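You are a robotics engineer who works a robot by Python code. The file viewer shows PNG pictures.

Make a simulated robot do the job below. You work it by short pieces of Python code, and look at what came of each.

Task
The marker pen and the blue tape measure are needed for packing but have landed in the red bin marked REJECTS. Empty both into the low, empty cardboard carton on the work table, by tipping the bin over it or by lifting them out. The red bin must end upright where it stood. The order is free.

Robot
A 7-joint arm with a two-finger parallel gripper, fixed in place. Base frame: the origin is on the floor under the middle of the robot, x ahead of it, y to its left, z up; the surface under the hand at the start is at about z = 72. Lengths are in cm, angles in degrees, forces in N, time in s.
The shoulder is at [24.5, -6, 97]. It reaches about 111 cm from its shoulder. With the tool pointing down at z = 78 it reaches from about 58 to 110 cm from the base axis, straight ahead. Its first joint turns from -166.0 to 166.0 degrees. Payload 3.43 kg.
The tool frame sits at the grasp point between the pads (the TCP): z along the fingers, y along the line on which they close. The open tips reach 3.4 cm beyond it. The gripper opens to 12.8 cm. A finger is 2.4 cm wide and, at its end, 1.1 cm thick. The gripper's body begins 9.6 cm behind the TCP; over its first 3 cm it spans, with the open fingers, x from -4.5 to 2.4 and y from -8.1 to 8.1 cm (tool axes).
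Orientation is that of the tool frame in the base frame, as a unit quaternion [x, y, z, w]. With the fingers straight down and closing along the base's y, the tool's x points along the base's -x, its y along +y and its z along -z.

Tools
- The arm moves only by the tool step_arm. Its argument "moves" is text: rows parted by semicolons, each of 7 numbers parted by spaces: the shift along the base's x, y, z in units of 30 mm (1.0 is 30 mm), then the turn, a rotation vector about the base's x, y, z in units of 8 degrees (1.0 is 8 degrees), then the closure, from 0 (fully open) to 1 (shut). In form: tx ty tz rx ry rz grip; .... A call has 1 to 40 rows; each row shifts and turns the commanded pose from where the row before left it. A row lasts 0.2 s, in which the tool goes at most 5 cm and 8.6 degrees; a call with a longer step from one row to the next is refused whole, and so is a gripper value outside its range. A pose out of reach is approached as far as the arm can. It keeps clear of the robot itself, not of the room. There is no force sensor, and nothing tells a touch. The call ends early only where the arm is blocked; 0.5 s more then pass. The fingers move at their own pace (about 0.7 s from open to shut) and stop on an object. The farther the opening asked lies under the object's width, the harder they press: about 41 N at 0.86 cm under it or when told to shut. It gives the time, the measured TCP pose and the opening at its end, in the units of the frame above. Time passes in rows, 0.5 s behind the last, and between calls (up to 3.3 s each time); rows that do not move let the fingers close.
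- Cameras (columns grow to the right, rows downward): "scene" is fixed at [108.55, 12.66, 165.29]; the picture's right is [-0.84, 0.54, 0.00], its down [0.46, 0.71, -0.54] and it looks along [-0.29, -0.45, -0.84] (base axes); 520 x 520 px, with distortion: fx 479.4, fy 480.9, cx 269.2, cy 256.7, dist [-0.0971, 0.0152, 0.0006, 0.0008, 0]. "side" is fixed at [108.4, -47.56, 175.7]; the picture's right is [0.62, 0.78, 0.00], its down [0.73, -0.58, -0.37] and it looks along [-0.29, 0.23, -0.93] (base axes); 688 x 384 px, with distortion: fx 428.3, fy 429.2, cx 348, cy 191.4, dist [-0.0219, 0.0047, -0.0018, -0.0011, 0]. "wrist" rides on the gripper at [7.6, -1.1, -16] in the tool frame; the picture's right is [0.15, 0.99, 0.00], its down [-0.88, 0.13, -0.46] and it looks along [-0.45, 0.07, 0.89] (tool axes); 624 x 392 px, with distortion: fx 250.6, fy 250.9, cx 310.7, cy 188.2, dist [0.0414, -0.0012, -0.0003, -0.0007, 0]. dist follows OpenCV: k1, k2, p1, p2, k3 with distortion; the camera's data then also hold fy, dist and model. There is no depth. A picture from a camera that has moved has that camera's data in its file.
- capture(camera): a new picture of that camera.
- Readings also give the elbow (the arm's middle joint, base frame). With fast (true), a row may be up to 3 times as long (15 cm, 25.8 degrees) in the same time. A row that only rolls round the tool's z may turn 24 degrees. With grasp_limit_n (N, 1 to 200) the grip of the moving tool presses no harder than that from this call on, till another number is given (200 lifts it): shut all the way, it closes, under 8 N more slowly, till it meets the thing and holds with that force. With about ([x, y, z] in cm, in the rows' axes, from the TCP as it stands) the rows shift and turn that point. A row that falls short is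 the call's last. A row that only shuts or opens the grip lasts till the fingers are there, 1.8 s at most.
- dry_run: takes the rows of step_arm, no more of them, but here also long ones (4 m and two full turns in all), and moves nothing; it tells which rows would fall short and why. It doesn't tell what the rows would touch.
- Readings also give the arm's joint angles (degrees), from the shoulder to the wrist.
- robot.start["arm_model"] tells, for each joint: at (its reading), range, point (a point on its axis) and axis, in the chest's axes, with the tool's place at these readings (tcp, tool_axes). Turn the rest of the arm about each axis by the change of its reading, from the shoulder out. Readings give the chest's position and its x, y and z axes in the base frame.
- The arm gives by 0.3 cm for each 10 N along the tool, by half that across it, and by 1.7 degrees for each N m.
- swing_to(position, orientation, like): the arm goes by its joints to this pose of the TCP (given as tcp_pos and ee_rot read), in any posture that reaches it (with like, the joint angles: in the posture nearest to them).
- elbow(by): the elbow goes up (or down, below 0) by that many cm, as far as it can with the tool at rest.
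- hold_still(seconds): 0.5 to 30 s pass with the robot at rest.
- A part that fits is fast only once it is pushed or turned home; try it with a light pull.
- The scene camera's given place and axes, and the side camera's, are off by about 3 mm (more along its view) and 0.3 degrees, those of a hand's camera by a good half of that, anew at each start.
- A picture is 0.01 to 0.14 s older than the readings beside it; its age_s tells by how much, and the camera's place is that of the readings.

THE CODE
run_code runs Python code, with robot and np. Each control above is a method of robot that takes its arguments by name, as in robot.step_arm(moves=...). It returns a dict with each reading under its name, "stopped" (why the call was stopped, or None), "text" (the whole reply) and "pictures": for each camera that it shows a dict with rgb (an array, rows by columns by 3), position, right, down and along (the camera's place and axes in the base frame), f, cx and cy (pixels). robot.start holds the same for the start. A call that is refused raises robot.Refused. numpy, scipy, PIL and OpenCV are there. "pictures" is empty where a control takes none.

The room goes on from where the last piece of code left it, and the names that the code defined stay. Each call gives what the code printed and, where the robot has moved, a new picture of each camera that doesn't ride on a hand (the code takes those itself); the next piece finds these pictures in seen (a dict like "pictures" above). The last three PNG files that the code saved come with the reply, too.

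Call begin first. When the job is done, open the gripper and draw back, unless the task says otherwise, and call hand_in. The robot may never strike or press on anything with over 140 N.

Request:
begin()

```text
The code runs in /workdir/runs/start0.
t: 0.0
tcp_pos: [48.92, -36.51, 112.5]
ee_rot: [0.0, 1.0, 0.0, 0.0]
gripper_width: 12.81
joint angles: [37.4, -8.5, -12.7, 110.4, 5.9, 77.3, -55.8]
elbow: [22.02, -5.05, 142.59]
chest position: [25.9, 0.0, 96.7]
chest axes: [[0.9999, -0.0003, -0.0137], [0.0003, 1.0, 0.0], [0.0137, 0.0, 0.9999]]
at 0 s; pictures: scene, side
```

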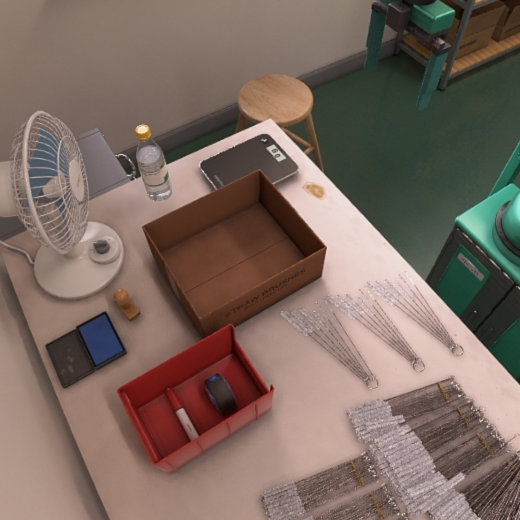

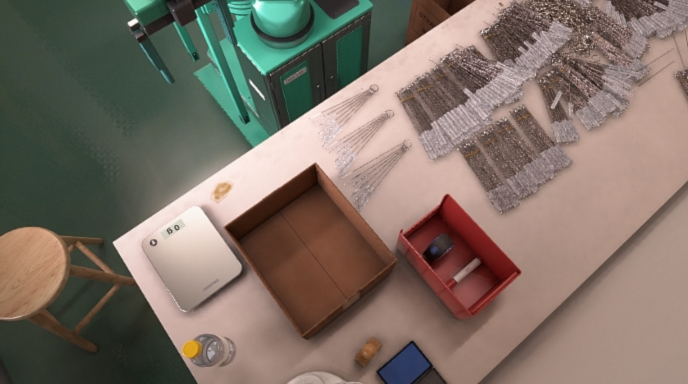

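```python
import numpy as np, cv2
from PIL import Image
s=robot.start
for k,v in s.items():
    if k!='pictures': print(k, v)
for k,v in s['pictures'].items():
    print(k,{a:b for a,b in v.items() if a!='rgb'})
def save(name,rgb,box=None,sc=1):
    im=Image.fromarray(rgb)
    if box: im=im.crop(box)
    im=im.resize((int(im.width*sc),int(im.height*sc)),Image.LANCZOS)
    im.save(name)
save('a.png',s['pictures']['scene']['rgb'],(100,300,300,500),5)
save('b.png',s['pictures']['side']['rgb'],(380,170,540,330),6)
w=robot.capture(camera='wrist')
print({k:v for k,v in w.items() if k!='pictures'})
print({a:b for a,b in w['pictures']['wrist'].items() if a!='rgb'})
save('c.png',w['pictures']['wrist']['rgb'],None,2)
```

```text
stopped None
text t: 0.0
tcp_pos: [48.92, -36.51, 112.5]
ee_rot: [0.0, 1.0, 0.0, 0.0]
gripper_width: 12.81
joint angles: [37.4, -8.5, -12.7, 110.4, 5.9, 77.3, -55.8]
elbow: [22.02, -5.05, 142.59]
chest position: [25.9, 0.0, 96.7]
chest axes: [[0.9999, -0.0003, -0.0137], [0.0003, 1.0, 0.0], [0.0137, 0.0, 0.9999]]
t 0.0
tcp_pos [48.92, -36.51, 112.5]
ee_rot [0.0, 1.0, 0.0, 0.0]
gripper_width 12.81
joint angles [37.4, -8.5, -12.7, 110.4, 5.9, 77.3, -55.8]
elbow [22.02, -5.05, 142.59]
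chest position [25.9, 0.0, 96.7]
chest axes [[0.9999, -0.0003, -0.0137], [0.0003, 1.0, 0.0], [0.0137, 0.0, 0.9999]]
arm_model {'at': [37.44, -8.51, -12.71, 110.45, 5.92, 77.3, -55.8], 'range': [[-164.0, 164.0], [-84.0, 118.0], [-147.0, 147.0], [2.0, 147.0], [-84.0, 84.0], [-115.0, 115.0], [-172.0, 172.0]], 'point': [[-1.12, -6.0, -14.65], [-1.33, -6.0, 0.35], [-3.12, -4.77, 13.85], [-4.69, -5.04, 45.98], [15.95, -29.47, 43.63], [20.72, -36.43, 41.86], [20.91, -36.43, 34.86]], 'axis': [[0.0137, 0.0, -0.9999], [0.6078, 0.794, 0.0083], [-0.1311, 0.09, 0.9873], [0.7652, 0.6424, 0.043], [-0.0974, 0.1815, -0.9786], [0.8267, 0.5622, 0.022], [0.0268, -0.0003, -0.9996]], 'slides': [False, False, False, False, False, False, False], 'tcp': [21.4, -36.44, 16.77], 'tool_axes': [[-0.9996, 0.0, -0.0268], [0.0, 1.0, -0.0003], [0.0268, -0.0003, -0.9996]]}
scene {'position': array([108.55,  12.66, 165.29]), 'right': array([-0.8388,  0.5444,  0.    ]), 'down': array([ 0.4589,  0.7071, -0.538 ]), 'along': array([-0.2929, -0.4513, -0.8429]), 'f': 479.4, 'cx': 269.2, 'cy': 256.7, 'fy': 480.9, 'dist': array([-0.0971,  0.0152,  0.0006,  0.0008,  0.    ]), 'model': 'radial', 'age_s': 0.108}
wrist {'position': array([ 41.37, -37.61, 128.39]), 'right': array([-1.48e-01,  9.89e-01,  5.00e-04]), 'down': array([0.8811, 0.1316, 0.4542]), 'along': array([ 0.4492,  0.0676, -0.8909]), 'f': 250.6, 'cx': 310.7, 'cy': 188.2, 'fy': 250.9, 'dist': array([ 0.0414, -0.0012, -0.0003, -0.0007,  0.    ]), 'model': 'radial', 'age_s': 0.054}
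side {'position': array([108.4 , -47.56, 175.7 ]), 'right': array([0.6218, 0.7832, 0.    ]), 'down': array([ 0.7277, -0.5777, -0.3698]), 'along': array([-0.2896,  0.2299, -0.9291]), 'f': 428.3, 'cx': 348.0, 'cy': 191.4, 'fy': 429.2, 'dist': array([-0.0219,  0.0047, -0.0018, -0.0011,  0.    ]), 'model': 'radial', 'age_s': 0.088}
{'stopped': None, 'text': 'taken', 'taken': ''}
{'position': array([ 41.37, -37.61, 128.39]), 'right': array([-1.48e-01,  9.89e-01,  5.00e-04]), 'down': array([0.8811, 0.1316, 0.4542]), 'along': array([ 0.4492,  0.0676, -0.8909]), 'f': 250.6, 'cx': 310.7, 'cy': 188.2, 'fy': 250.9, 'dist': array([ 0.0414, -0.0012, -0.0003, -0.0007,  0.    ]), 'model': 'radial', 'age_s': 0.054}
at 0 s; pictures: a.png, b.png, c.png
```

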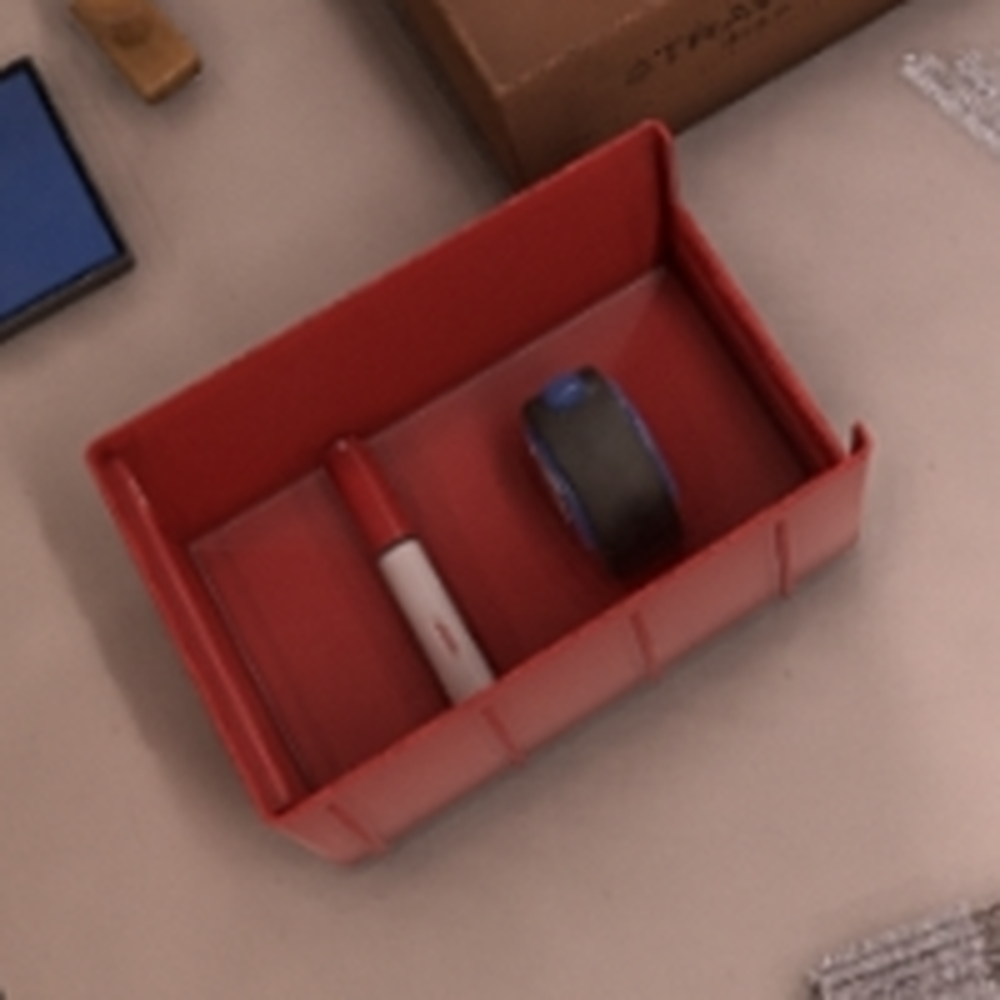

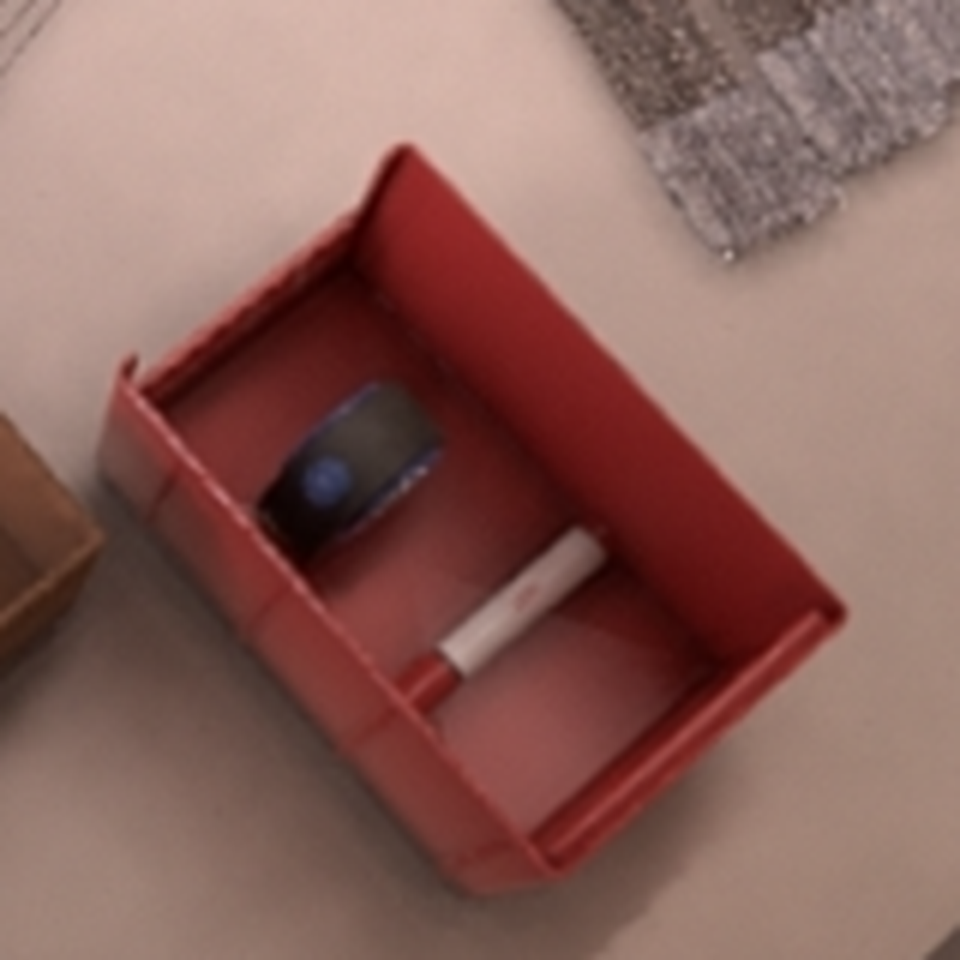

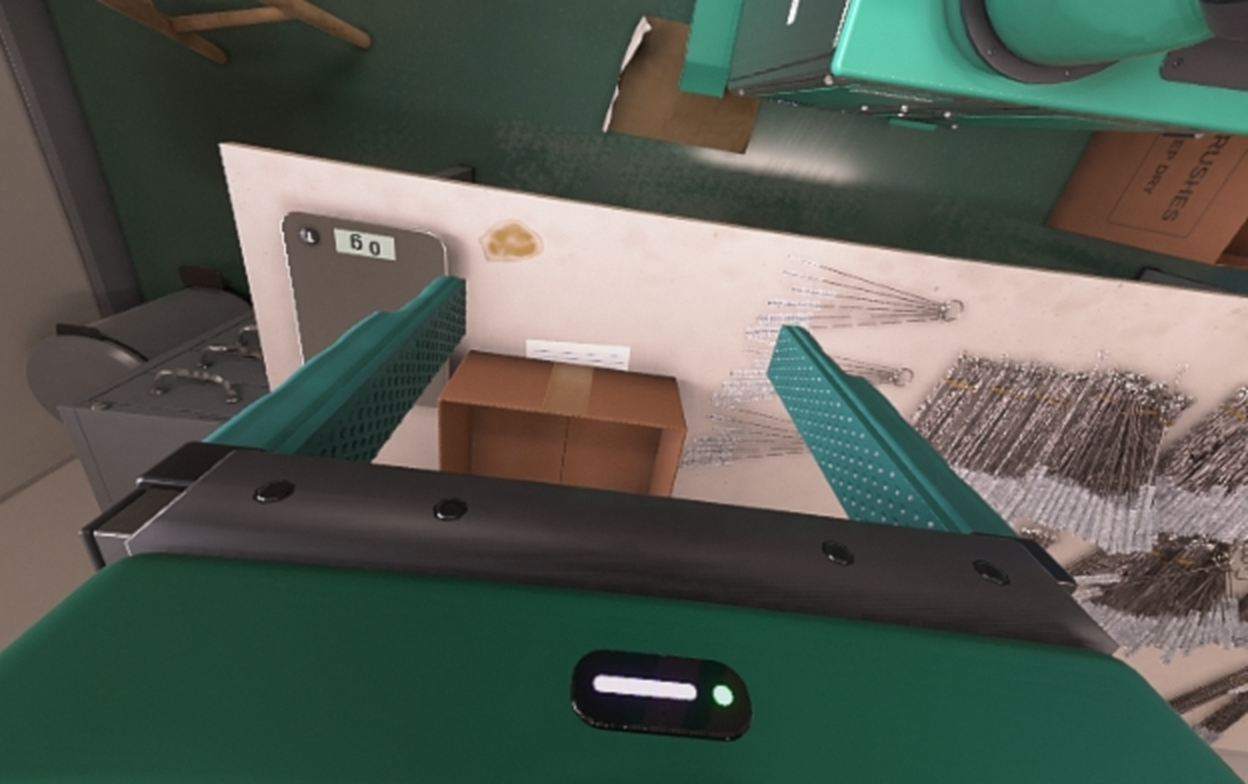

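```python
from scipy.spatial.transform import Rotation as R
def KD(c):
    return np.array([[c['f'],0,c['cx']],[0,c['fy'],c['cy']],[0,0,1.]]),np.array(c['dist'],float)
def ray(c,uv):
    K,D=KD(c)
    n=cv2.undistortPoints(np.array([[uv]],float),K,D)[0,0]
    d=n[0]*np.array(c['right'])+n[1]*np.array(c['down'])+np.array(c['along'])
    return np.array(c['position'],float),d/np.linalg.norm(d)
def onz(c,uv,z):
    o,d=ray(c,uv); return o+d*(z-o[2])/d[2]
def tri(*obs):
    A=np.zeros((3,3));b=np.zeros(3);rs=[]
    for c,uv in obs:
        o,d=ray(c,uv);M=np.eye(3)-np.outer(d,d);A+=M;b+=M@o;rs.append((o,M))
    p=np.linalg.solve(A,b)
    return p.round(2),[round(float(np.linalg.norm(M@(p-o))),2) for o,M in rs]
def proj(c,P):
    K,D=KD(c)
    P=np.atleast_2d(np.array(P,float))-np.array(c['position'])
    Q=np.stack([P@np.array(c['right']),P@np.array(c['down']),P@np.array(c['along'])],1)
    return cv2.projectPoints(Q,np.zeros(3),np.zeros(3),K,D)[0][:,0]
S0=s['pictures']['scene'];D0=s['pictures']['side']
a=lambda u,v:(100+(u+.5)/5-.5,300+(v+.5)/5-.5)
b=lambda u,v:(380+(u+.5)/6-.5,170+(v+.5)/6-.5)
for n,p,q in [('bin far -y',(90,452),(555,878)),('bin far +y',(272,822),(847,612)),('bin near -y',(655,120),(122,372)),('bin near +y',(868,450),(405,145)),
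  ('pen capjoint',(398,548),(452,660)),('button',(563,390),(325,480)),('floor near -y',(662,268),(160,415))]:
    print(n,tri((S0,a(*p)),(D0,b(*q))))
for n,p,q in [('c1',(143,227),(306,338)),('c2',(260,170),(224,227)),('c3',(326,247),(316,163)),('c4',(199,319),(396,260)),('table corner',(271,119),(113,242))]:
    print(n,tri((S0,p),(D0,q)))
save('a.png',S0['rgb'],None,2)
save('b.png',D0['rgb'],None,2)
```

```text
bin far -y (array([117.39, -22.08,  84.41]), [0.17, 0.17])
bin far +y (array([117.33,  -7.67,  84.94]), [0.13, 0.13])
bin near -y (array([ 94.55, -22.05,  84.95]), [0.11, 0.11])
bin near +y (array([94.57, -7.65, 84.66]), [0.01, 0.01])
pen capjoint (array([109.94, -16.65,  74.46]), [0.12, 0.12])
button (array([101.87, -17.09,  78.98]), [0.03, 0.03])
floor near -y (array([ 95.9 , -19.87,  77.2 ]), [0.14, 0.14])
c1 (array([ 99.13, -51.47,  84.13]), [0.5, 0.5])
c2 (array([ 69.17, -51.9 ,  83.68]), [0.0, 0.0])
c3 (array([ 69.52, -26.37,  84.29]), [0.06, 0.06])
c4 (array([ 98.76, -26.59,  83.74]), [0.03, 0.03])
table corner (array([ 49.98, -76.58,  71.42]), [0.05, 0.05])
at 0 s; pictures: a.png, b.png
```

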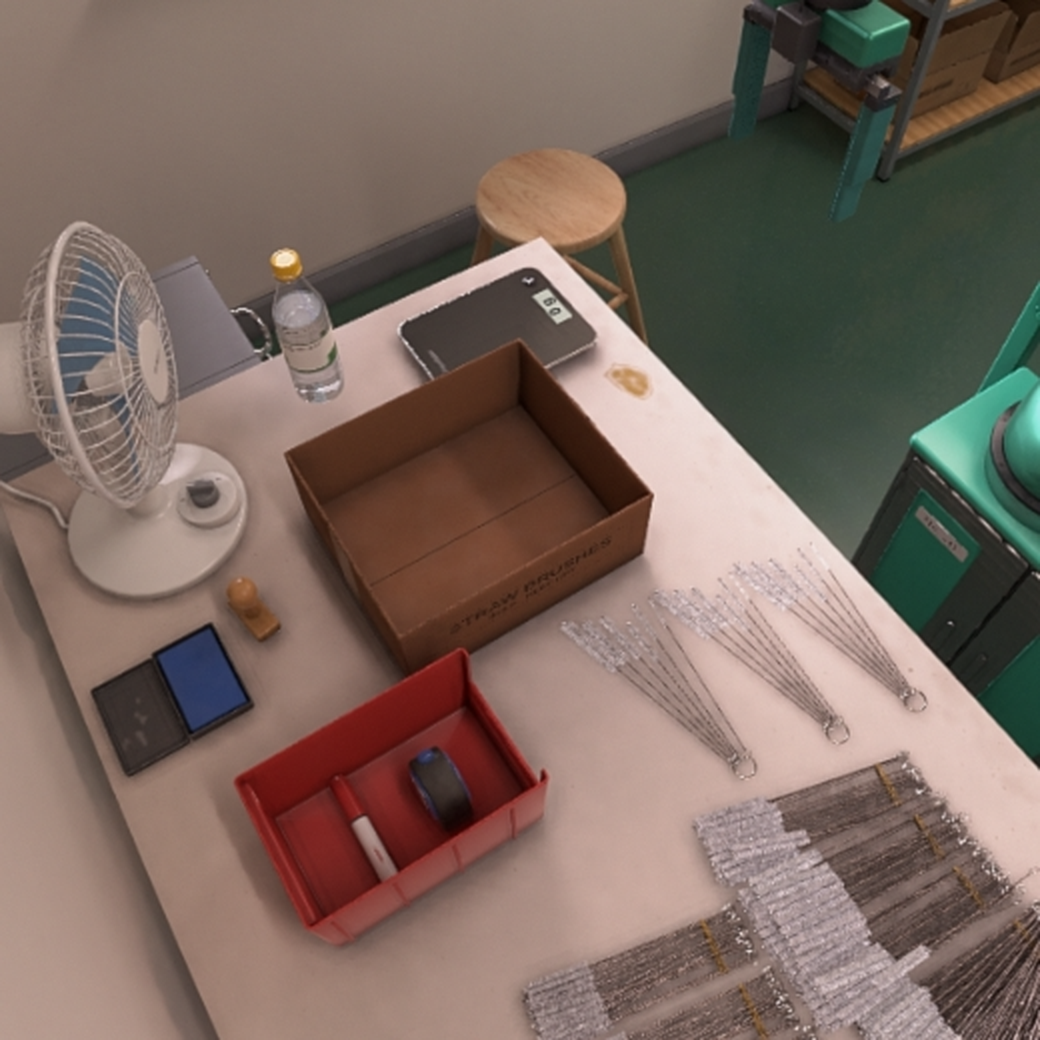

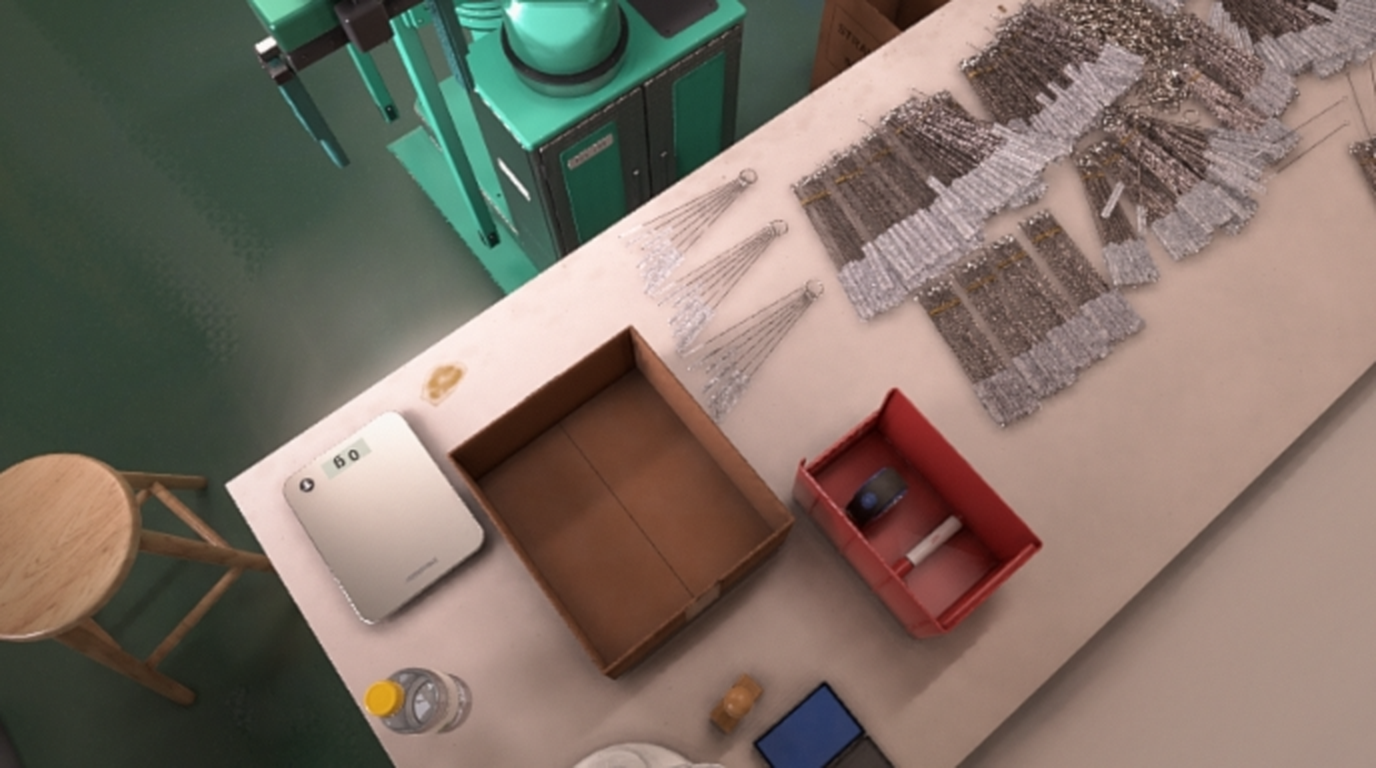

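```python
cur={'p':np.array(s['tcp_pos'],float),'R':R.from_quat(s['ee_rot']),'g':0.0}
def rows_to(p,Rn,g=None,step=2.0,astep=6.0,frm=None):
    f=frm or cur
    g=f['g'] if g is None else g
    dp=np.array(p,float)-f['p']; rv=np.degrees((Rn*f['R'].inv()).as_rotvec())
    n=int(max(1,np.ceil(np.linalg.norm(dp)/step),np.ceil(np.linalg.norm(rv)/astep)))
    return [list(dp/n/3)+list(rv/n/8)+[g] for _ in range(n)]
def txt(rows): return '; '.join(' '.join('%.5f'%x for x in r) for r in rows)
def show(r):
    print({k:r[k] for k in ('t','tcp_pos','ee_rot','gripper_width','joint angles','elbow','stopped') if k in r})
R0=R.from_quat([0,1,0,0])
def ori(yaw,tilt=0):
    return R.from_euler('y',-tilt,degrees=True)*R.from_euler('z',yaw,degrees=True)*R0
print(ori(-90,10).as_matrix().round(2))
for yaw in(-90,90):
  for tilt in (0,8):
    f=dict(cur);rows=[]
    for p in [(102,-15,100),(102,-15,77),(102,-15,92),(110,-15,92),(110,-15,76)]:
        rows+=rows_to(p,ori(yaw,tilt),step=100,astep=180,frm=f); f={'p':np.array(p,float),'R':ori(yaw,tilt),'g':0}
    print(yaw,tilt,robot.dry_run(moves=txt(rows))['text'])
print(onz(S0,(78,260),74), tri((S0,(143,131)),(D0,(191,349))))
```

```text
[[-0.    0.98  0.17]
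 [ 1.    0.    0.  ]
 [-0.    0.17 -0.98]]
-90 0 would fall short: row 4, 5 (row 4: the arm is stretched; short by 1.9 cm and 0.0 degrees; another posture of the arm reaches the last pose)
-90 8 every row is in reach
90 0 would fall short: row 4, 5 (row 4: the arm is stretched; short by 1.8 cm and 0.0 degrees; another posture of the arm reaches the last pose)
90 8 every row is in reach
[113.98653772 -59.28643116  74.        ] (array([ 88.84, -68.82,  92.53]), [0.09, 0.09])
at 0 s; pictures: scene, side
```

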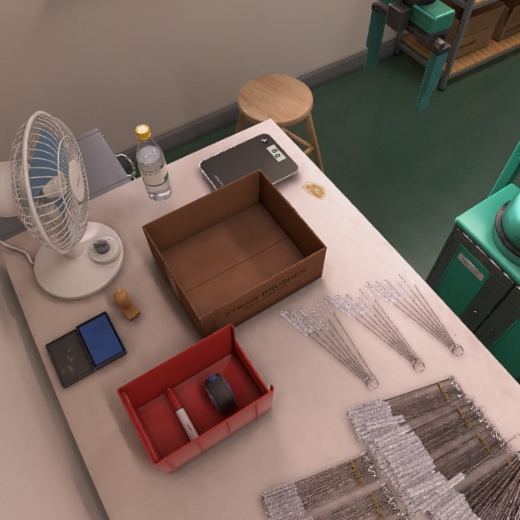

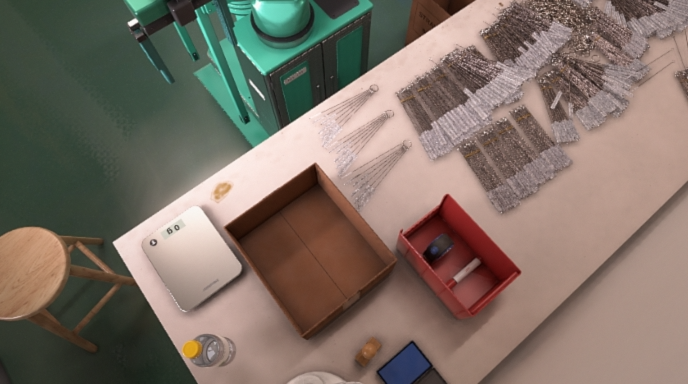

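```python
last=None
def run(rows,**kw):
    global last
    r=robot.step_arm(moves=txt(rows),**kw); last=r
    cur['p']=np.array(r['tcp_pos'],float);cur['R']=R.from_quat(r['ee_rot']);cur['g']=rows[-1][6]
    show(r)
    if r['stopped']: print(r['text'])
    return r
def go(p,Rn=None,g=None,step=2.0,astep=6.0,**kw):
    return run(rows_to(p,Rn if Rn is not None else cur['R'],g,step,astep),**kw)
def wrist(name='c.png',sc=2,box=None):
    w=robot.capture(camera='wrist')['pictures']['wrist']; save(name,w['rgb'],box,sc); return w
go((80,-20,108),ori(-90),step=2.5)
go((102,-15,98),ori(-90),step=2.0)
W1=wrist()
```

```text
{'t': 4.2, 'tcp_pos': [79.85, -19.8, 107.98], 'ee_rot': [0.706, 0.708, 0.0, 0.002], 'gripper_width': 12.81, 'joint angles': [18.8, 14.1, 6.6, 90.4, 6.0, 74.6, 71.7], 'elbow': [38.94, -10.44, 140.12], 'stopped': None}
{'t': 7.2, 'tcp_pos': [102.23, -15.21, 97.89], 'ee_rot': [0.706, 0.708, -0.003, -0.001], 'gripper_width': 12.81, 'joint angles': [6.3, 46.8, 1.9, 50.0, 11.8, 82.4, 73.2], 'elbow': [60.35, -10.05, 125.5], 'stopped': None}
at 7 s; pictures: scene, side, c.png
```

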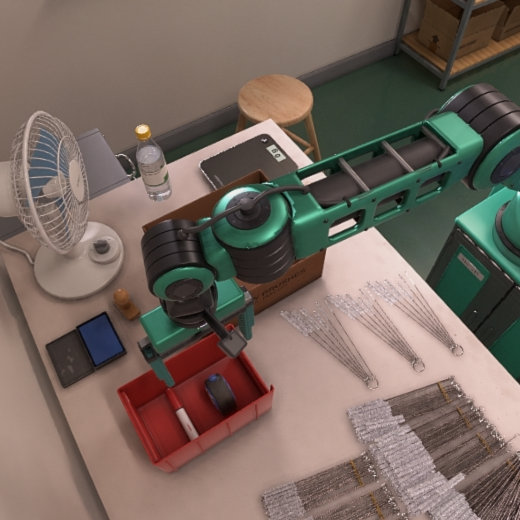

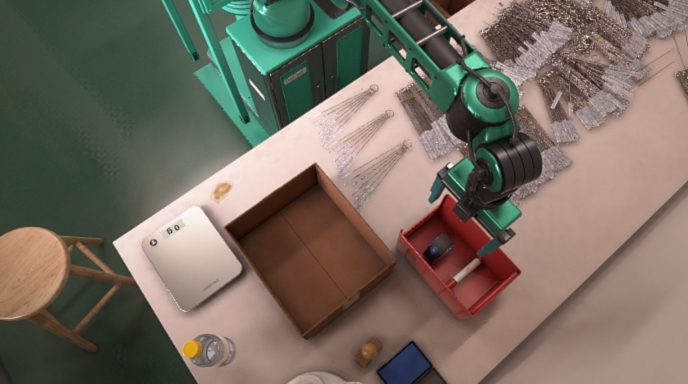

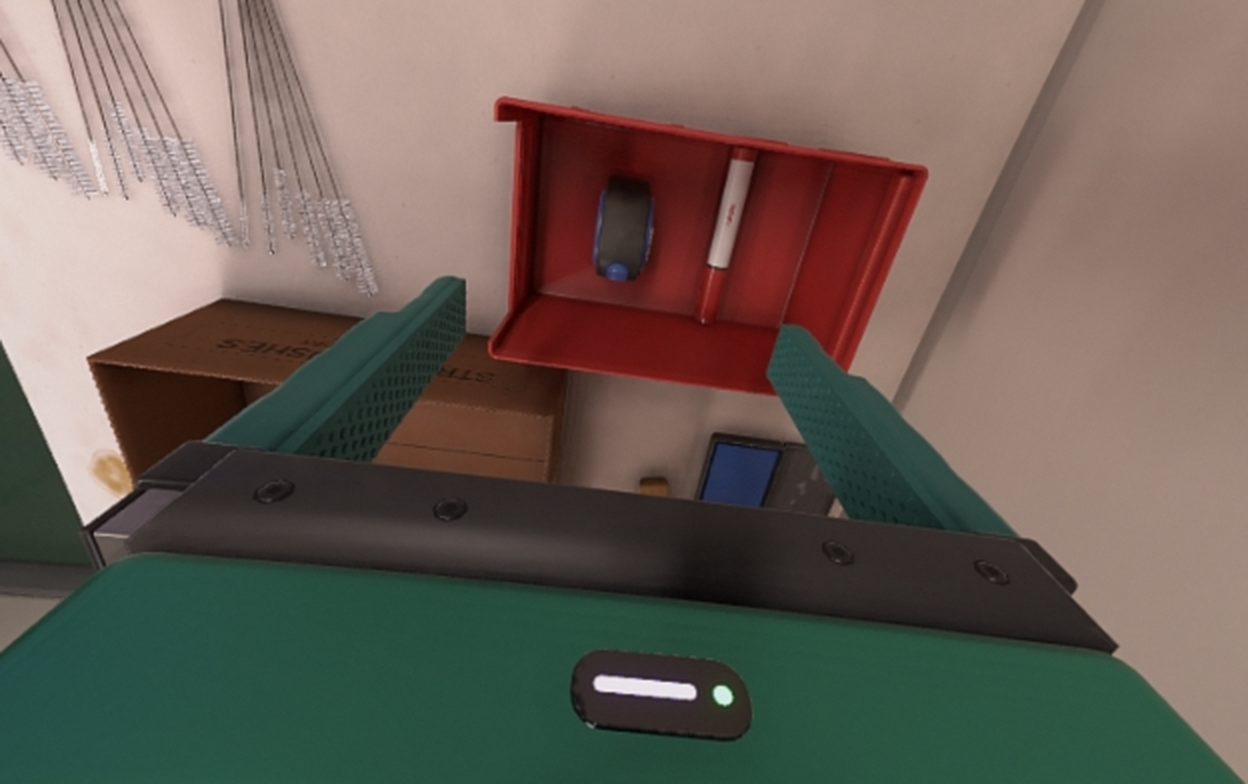

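```python
save('c.png',W1['rgb'],(270,60,400,180),8)
c=lambda u,v:((u+.5)/2-.5,(v+.5)/2-.5)
print('button',tri((S0,a(563,390)),(D0,b(325,480)),(W1,c(617,271))))
print('capjoint',tri((S0,a(398,548)),(D0,b(452,660)),(W1,c(717,266))))
print('far +y',tri((S0,a(272,822)),(D0,b(847,612)),(W1,c(926,169))))
print('near +y',tri((S0,a(868,450)),(D0,b(405,145)),(W1,c(498,99))))
print('near -y',tri((S0,a(655,120)),(D0,b(122,372)),(W1,c(491,355))))
for n,uv,z in [('pen end',(744,150),73.3),('pen tip',(705,322),73.3),('tape L',(596,230),76),('tape R',(654,232),76),('tape top',(629,178),76),('tape bot',(618,280),76),('floor c',(538,291),72.4),('floor c2',(783,325),72.4),('floor c3',(833,166),72.4)]:
    print(n,onz(W1,c(*uv),z).round(2))
```

```text
button (array([101.92, -17.1 ,  79.07]), [0.09, 0.02, 0.11])
capjoint (array([109.93, -16.71,  74.57]), [0.14, 0.13, 0.1])
far +y (array([117.32,  -7.72,  84.9 ]), [0.12, 0.17, 0.1])
near +y (array([94.6 , -7.71, 84.68]), [0.08, 0.05, 0.13])
near -y (array([ 94.61, -22.07,  84.97]), [0.16, 0.06, 0.11])
pen end [110.13  -8.49  73.3 ]
pen tip [110.32 -22.01  73.3 ]
tape L [100.13 -15.19  76.  ]
tape R [104.4  -14.69  76.  ]
tape top [102.   -11.31  76.  ]
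tape bot [102.28 -18.67  76.  ]
floor c [ 95.74 -21.7   72.4 ]
floor c2 [117.37 -21.6   72.4 ]
floor c3 [117.26  -8.65  72.4 ]
at 7 s; pictures: c.png
```

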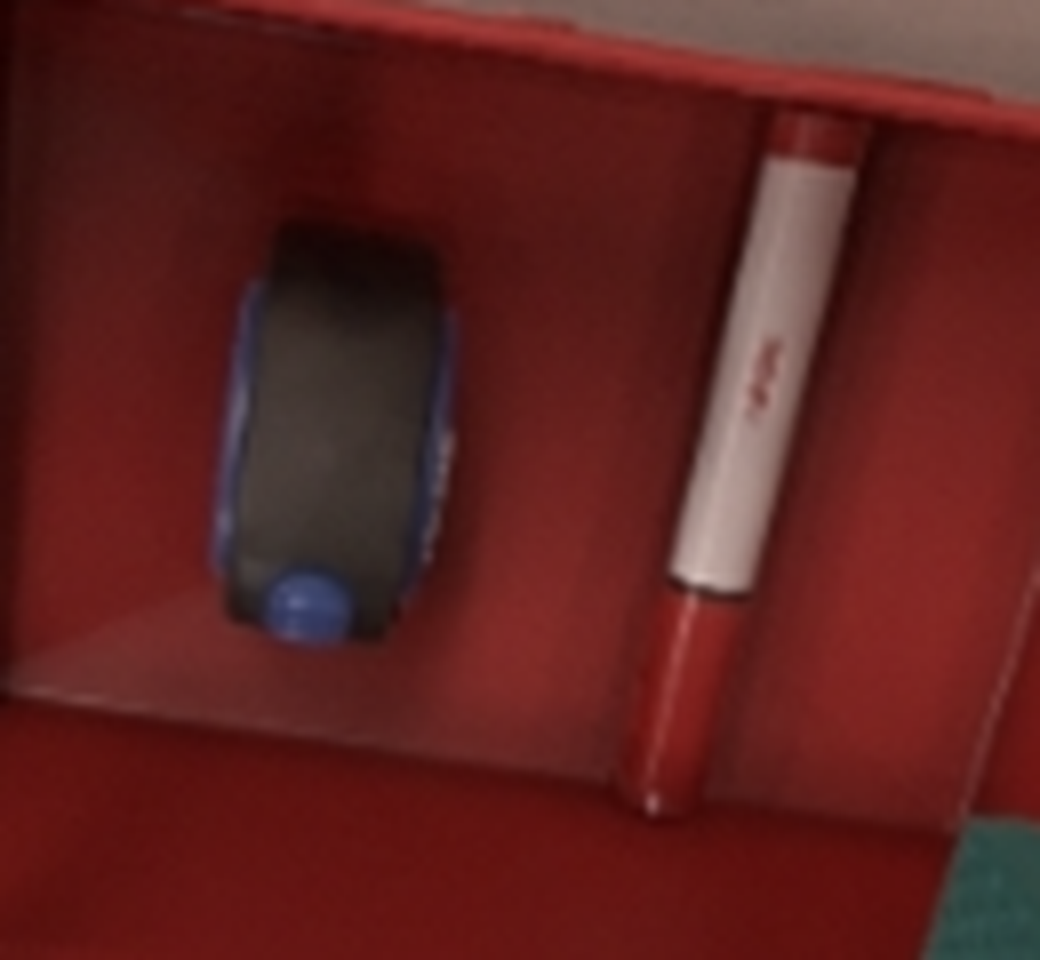

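```python
go((102.1,-15,88),ori(-90),g=0.41,step=1.5)
W2=wrist()
```

```text
{'t': 9.0, 'tcp_pos': [102.02, -14.98, 88.0], 'ee_rot': [0.708, 0.707, 0.003, -0.001], 'gripper_width': 7.52, 'joint angles': [8.5, 48.8, 6.4, 60.3, 12.9, 69.6, 73.6], 'elbow': [61.32, -11.09, 123.61], 'stopped': None}
at 9 s; pictures: scene, side, c.png
```

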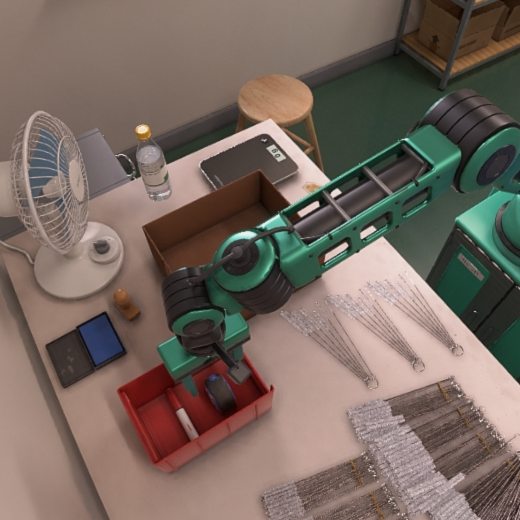

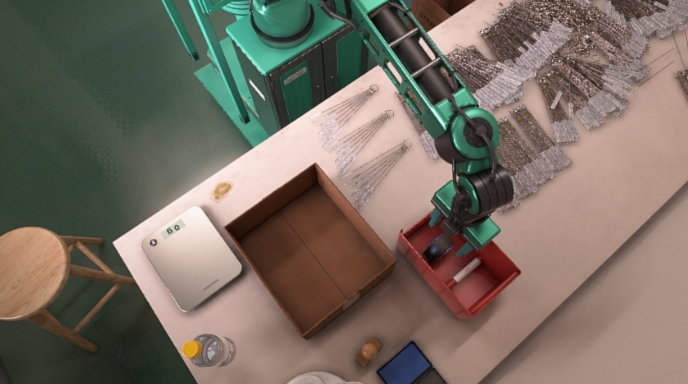

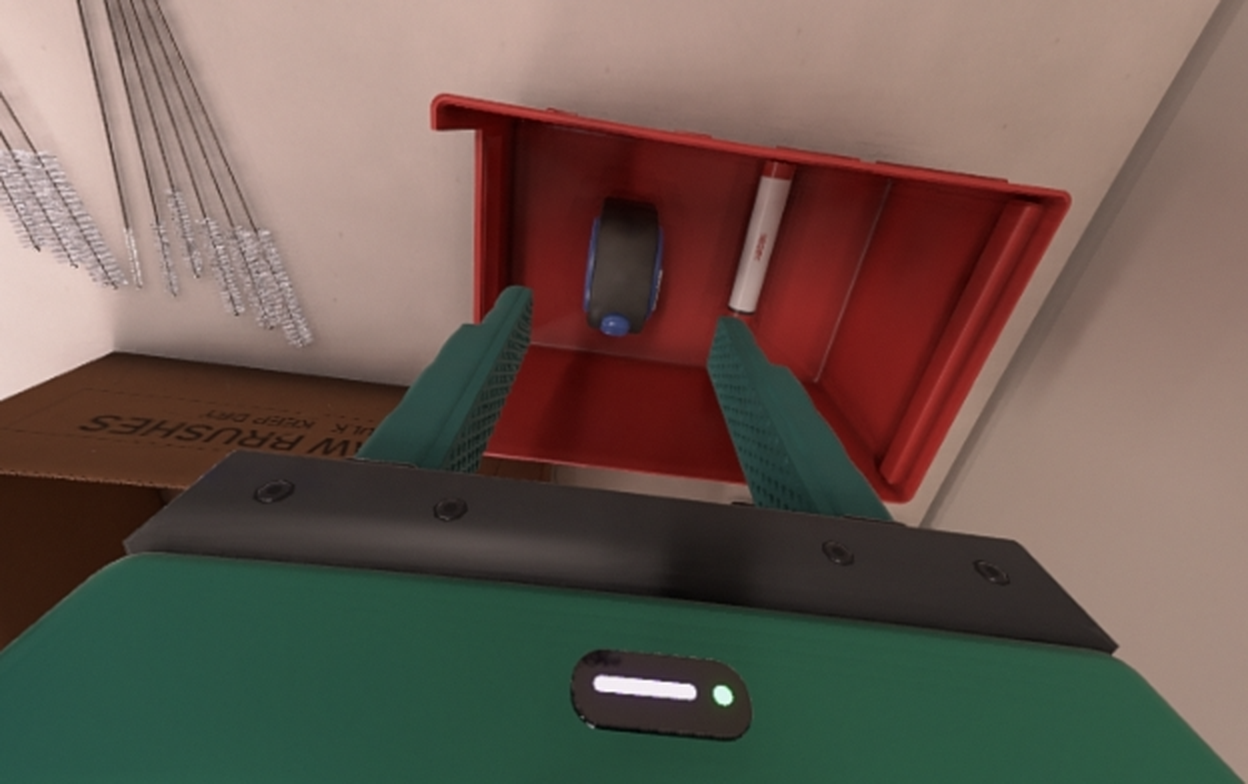

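```python
print('button',tri((W1,c(617,271)),(W2,c(614,324)),(S0,a(563,390)),(D0,b(325,480))))
for n,uv,z in [('tape L',(587,265),76.5),('tape R',(663,270),76.5),('tape top',(633,199),76),('tape bot',(617,334),77.5),('pen end',(780,163),73.4),('pen joint',(742,312),73.8)]:
    print(n,onz(W2,c(*uv),z).round(2))
go((102.15,-15,81.5),ori(-90),step=1.2)
W3=wrist()
```

```text
button (array([101.92, -17.1 ,  79.03]), [0.12, 0.04, 0.08, 0.02])
tape L [100.06 -14.8   76.5 ]
tape R [104.28 -14.46  76.5 ]
tape top [102.07 -11.09  76.  ]
tape bot [102.23 -18.21  77.5 ]
pen end [110.04  -8.38  73.4 ]
pen joint [110.07 -17.07  73.8 ]
{'t': 10.6, 'tcp_pos': [102.1, -15.05, 81.48], 'ee_rot': [0.707, 0.707, -0.003, -0.001], 'gripper_width': 7.52, 'joint angles': [8.7, 52.4, 7.2, 63.0, 13.2, 63.7, 73.8], 'elbow': [63.15, -11.57, 121.6], 'stopped': None}
at 11 s; pictures: scene, side, c.png
```

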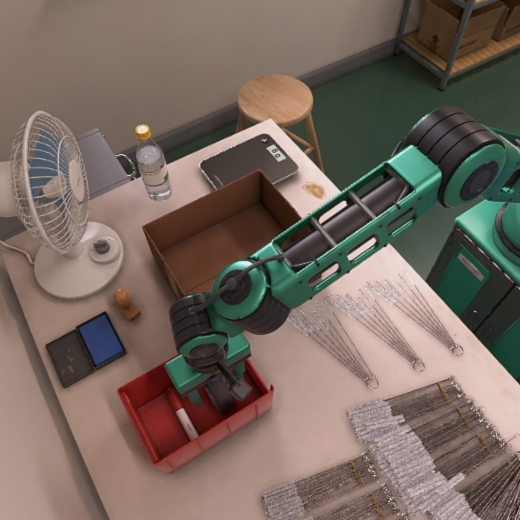

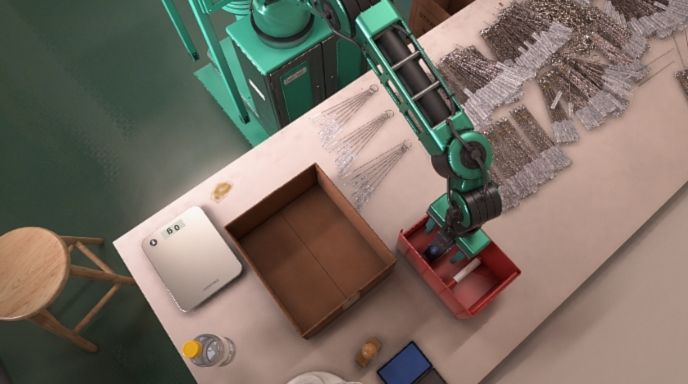

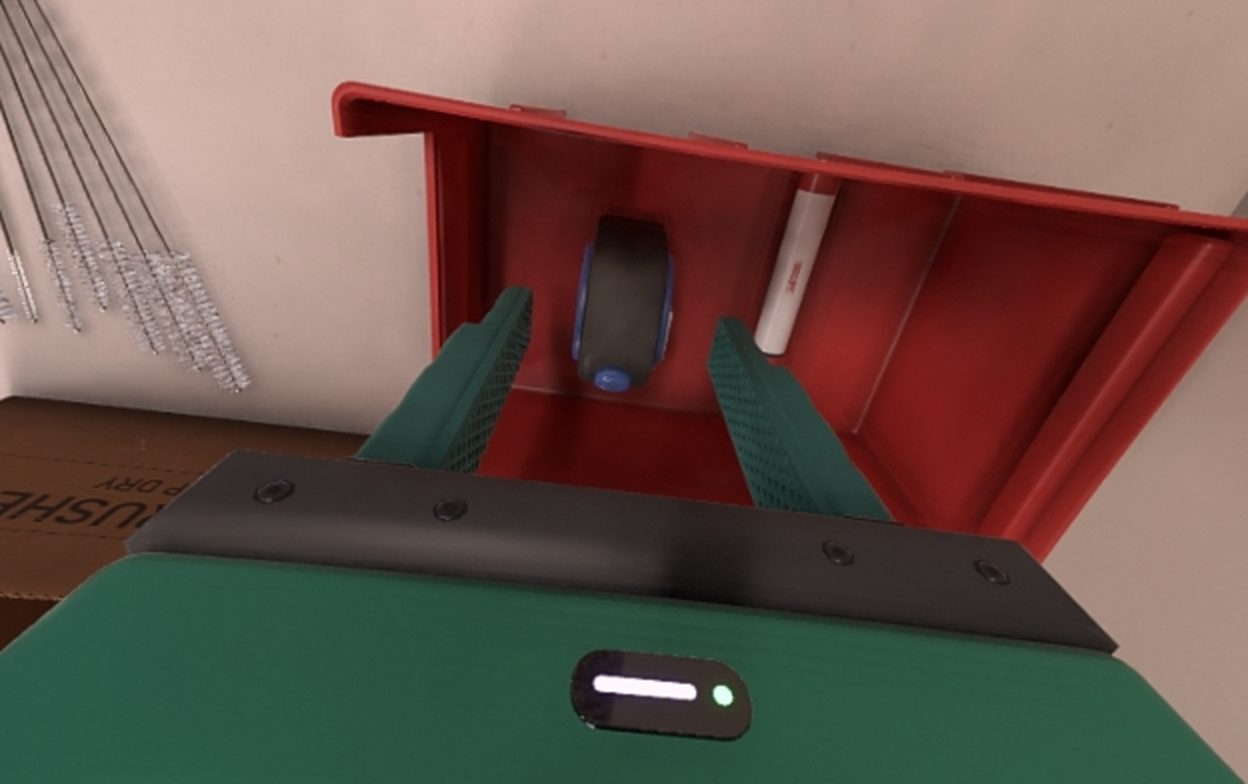

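```python
go((102.15,-14.9,77.2),ori(-90),step=1.0)
r=run([[0,0,0,0,0,0,1.0]]*4,grasp_limit_n=25)
W4=wrist()
```

```text
{'t': 12.1, 'tcp_pos': [101.9, -14.73, 77.3], 'ee_rot': [0.708, 0.706, 0.001, 0.002], 'gripper_width': 7.52, 'joint angles': [9.3, 54.4, 8.4, 65.4, 13.1, 58.7, 74.3], 'elbow': [63.46, -11.71, 120.26], 'stopped': None}
{'t': 14.6, 'tcp_pos': [101.91, -14.74, 77.27], 'ee_rot': [0.708, 0.707, 0.003, 0.0], 'gripper_width': 3.19, 'joint angles': [9.5, 54.5, 8.5, 65.3, 12.9, 58.8, 74.2], 'elbow': [63.73, -11.85, 120.09], 'stopped': None}
at 15 s; pictures: scene, side, c.png
```

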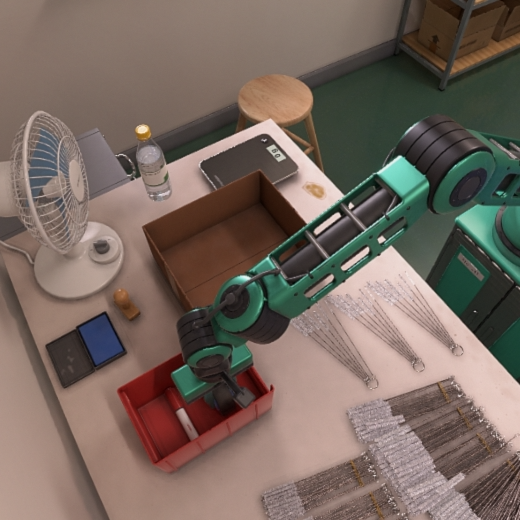

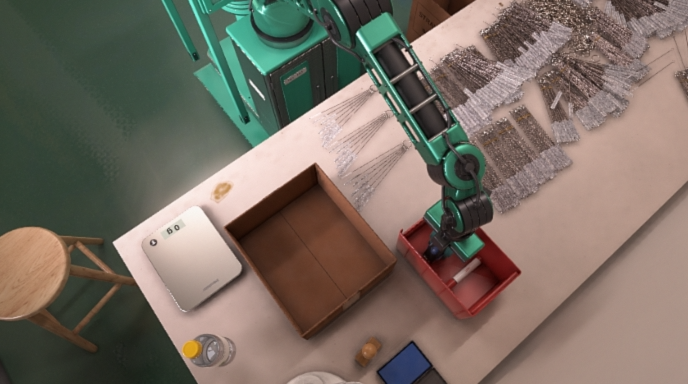

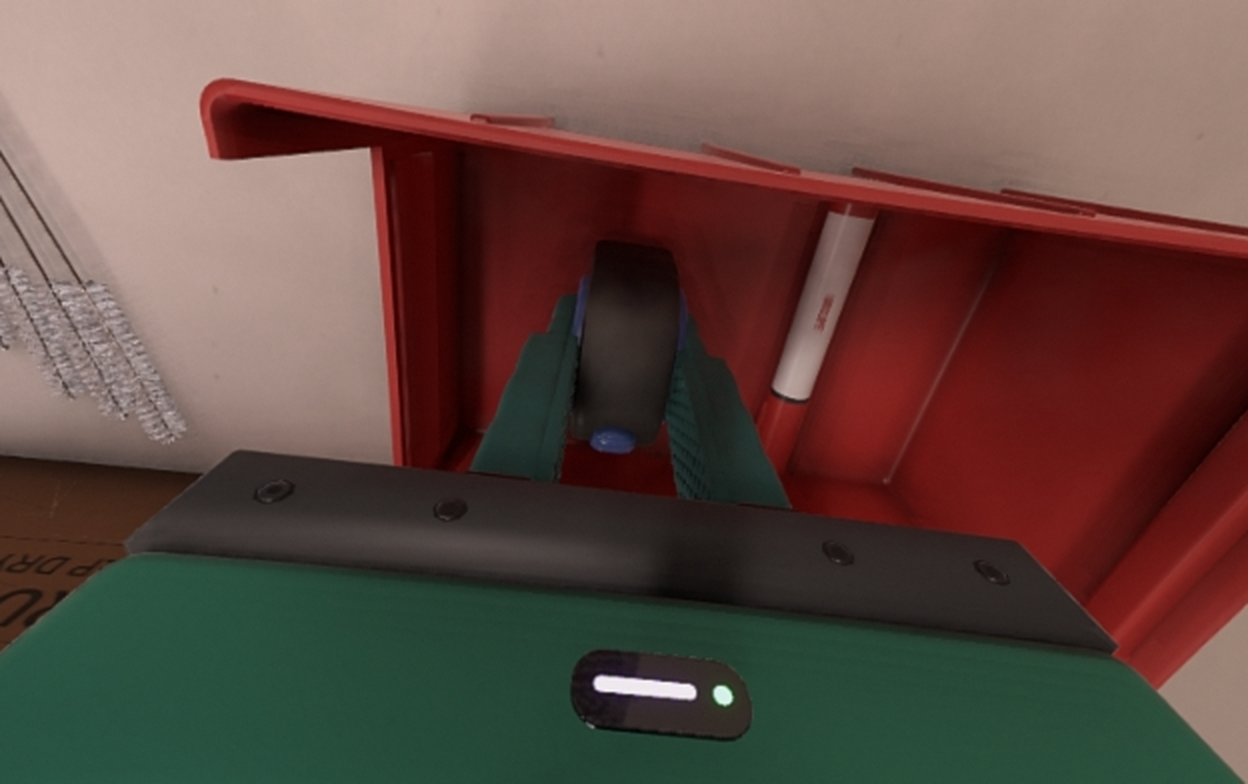

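```python
go((101.9,-14.8,95),ori(-90),step=1.5)
W5=wrist()
```

```text
{'t': 17.5, 'tcp_pos': [102.1, -14.79, 95.27], 'ee_rot': [0.707, 0.707, -0.003, 0.001], 'gripper_width': 3.19, 'joint angles': [6.4, 47.2, 3.6, 53.2, 14.8, 78.7, 71.3], 'elbow': [60.27, -9.88, 124.9], 'stopped': None}
at 17 s; pictures: scene, side, c.png
```

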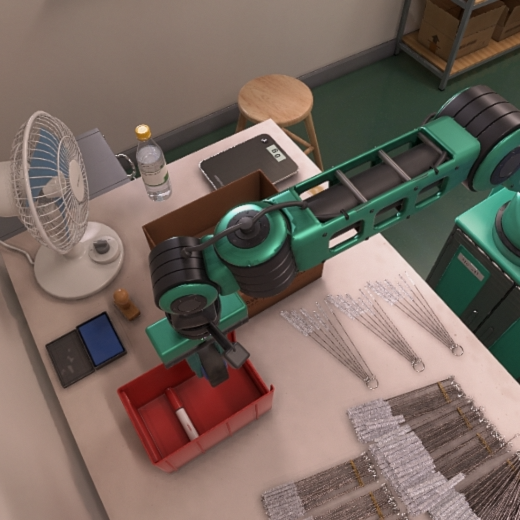

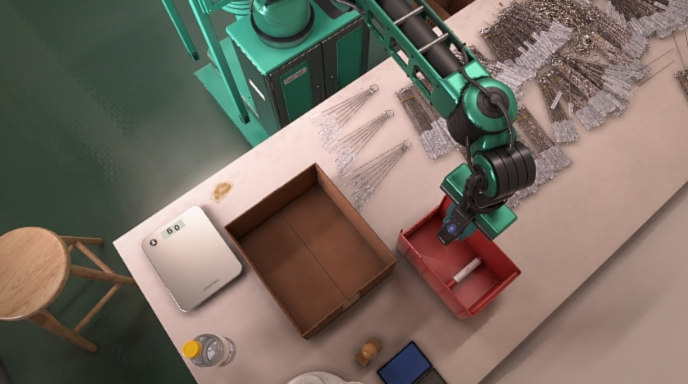

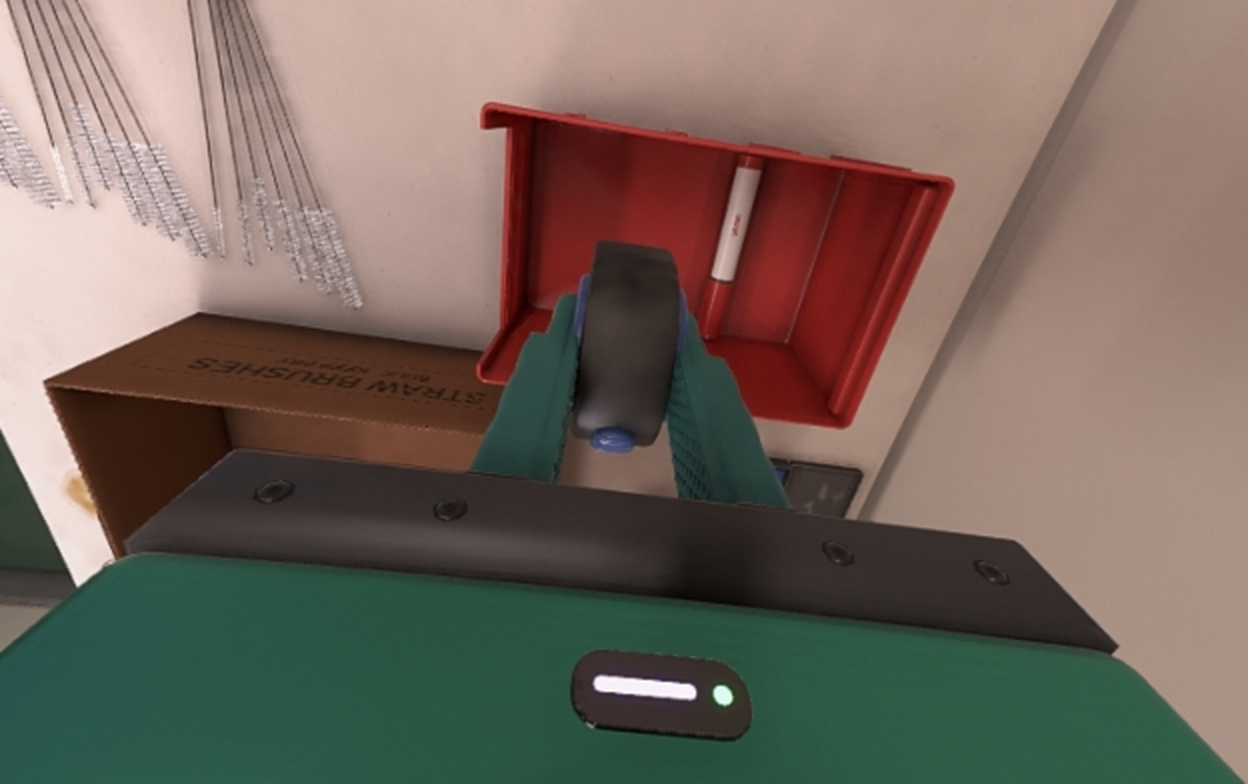

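```python
print('seam',tri((S0,c(578,475)),(D0,c(566,428))))
go((79,-39,95),ori(-90),step=2.0)
W6=wrist()
```

```text
seam (array([ 70.26, -38.78,  72.89]), [0.56, 0.56])
{'t': 21.4, 'tcp_pos': [78.95, -39.16, 94.9], 'ee_rot': [0.707, 0.707, 0.001, -0.001], 'gripper_width': 3.19, 'joint angles': [32.5, 27.1, 0.2, 90.0, -1.2, 62.3, 58.7], 'elbow': [45.17, -19.29, 135.98], 'stopped': None}
at 21 s; pictures: scene, side, c.png
```

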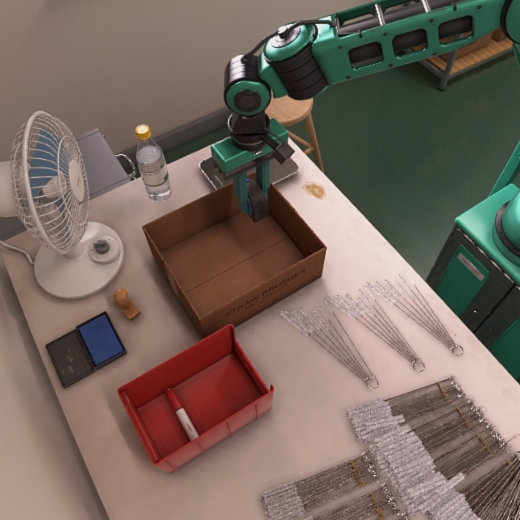

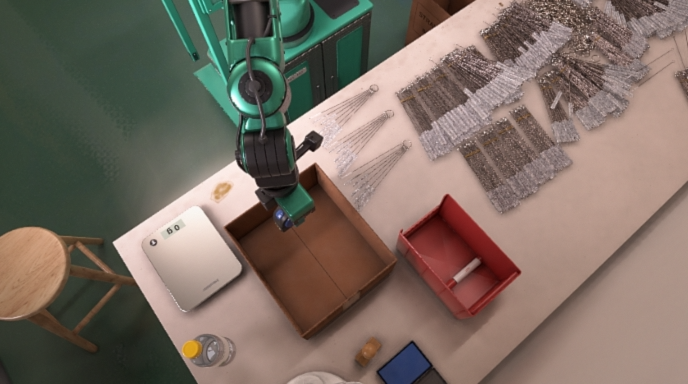

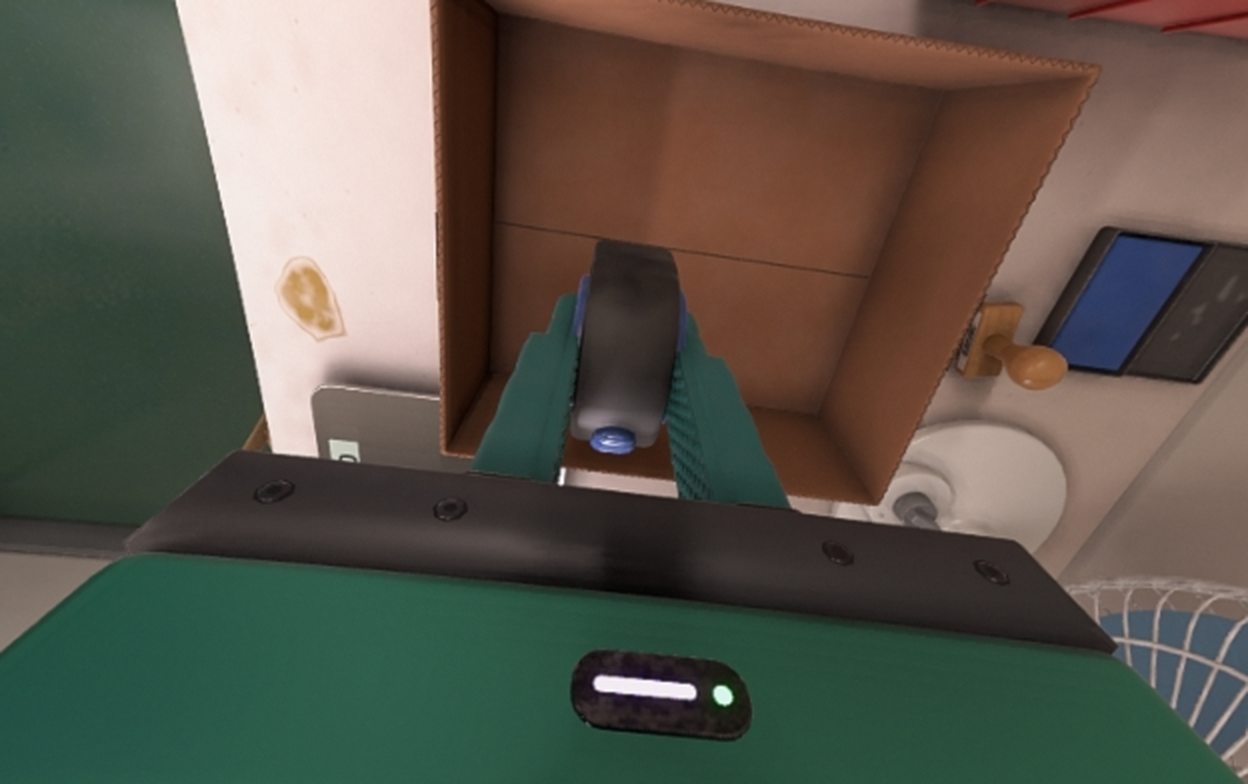

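```python
print('seam',tri((D0,c(566,428)),(W6,c(495,221))))
print('floor corner',tri((D0,c(637,368)),(W6,c(498,13))))
print('floor corner2',tri((S0,c(520,405)),(W6,c(491,372))))
print('binfloor',tri((W1,c(783,325)),(W3,c(856,433)),(W4,c(887,483)),(S0,a(190,547))))
go((79,-39,78.2),ori(-90),step=1.3)
W7=wrist()
```

```text
seam (array([ 70.23, -39.12,  72.91]), [0.66, 0.66])
floor corner (array([ 69.44, -26.88,  72.02]), [0.22, 0.22])
floor corner2 (array([ 69.35, -52.34,  71.77]), [0.15, 0.15])
binfloor (array([116.76, -21.44,  73.1 ]), [0.33, 0.12, 0.12, 0.11])
{'t': 24.4, 'tcp_pos': [78.85, -38.91, 78.07], 'ee_rot': [0.707, 0.707, 0.001, -0.001], 'gripper_width': 3.19, 'joint angles': [32.2, 37.9, 0.2, 98.2, -0.7, 43.2, 58.3], 'elbow': [51.04, -22.67, 130.52], 'stopped': None}
at 24 s; pictures: scene, side, c.png
```

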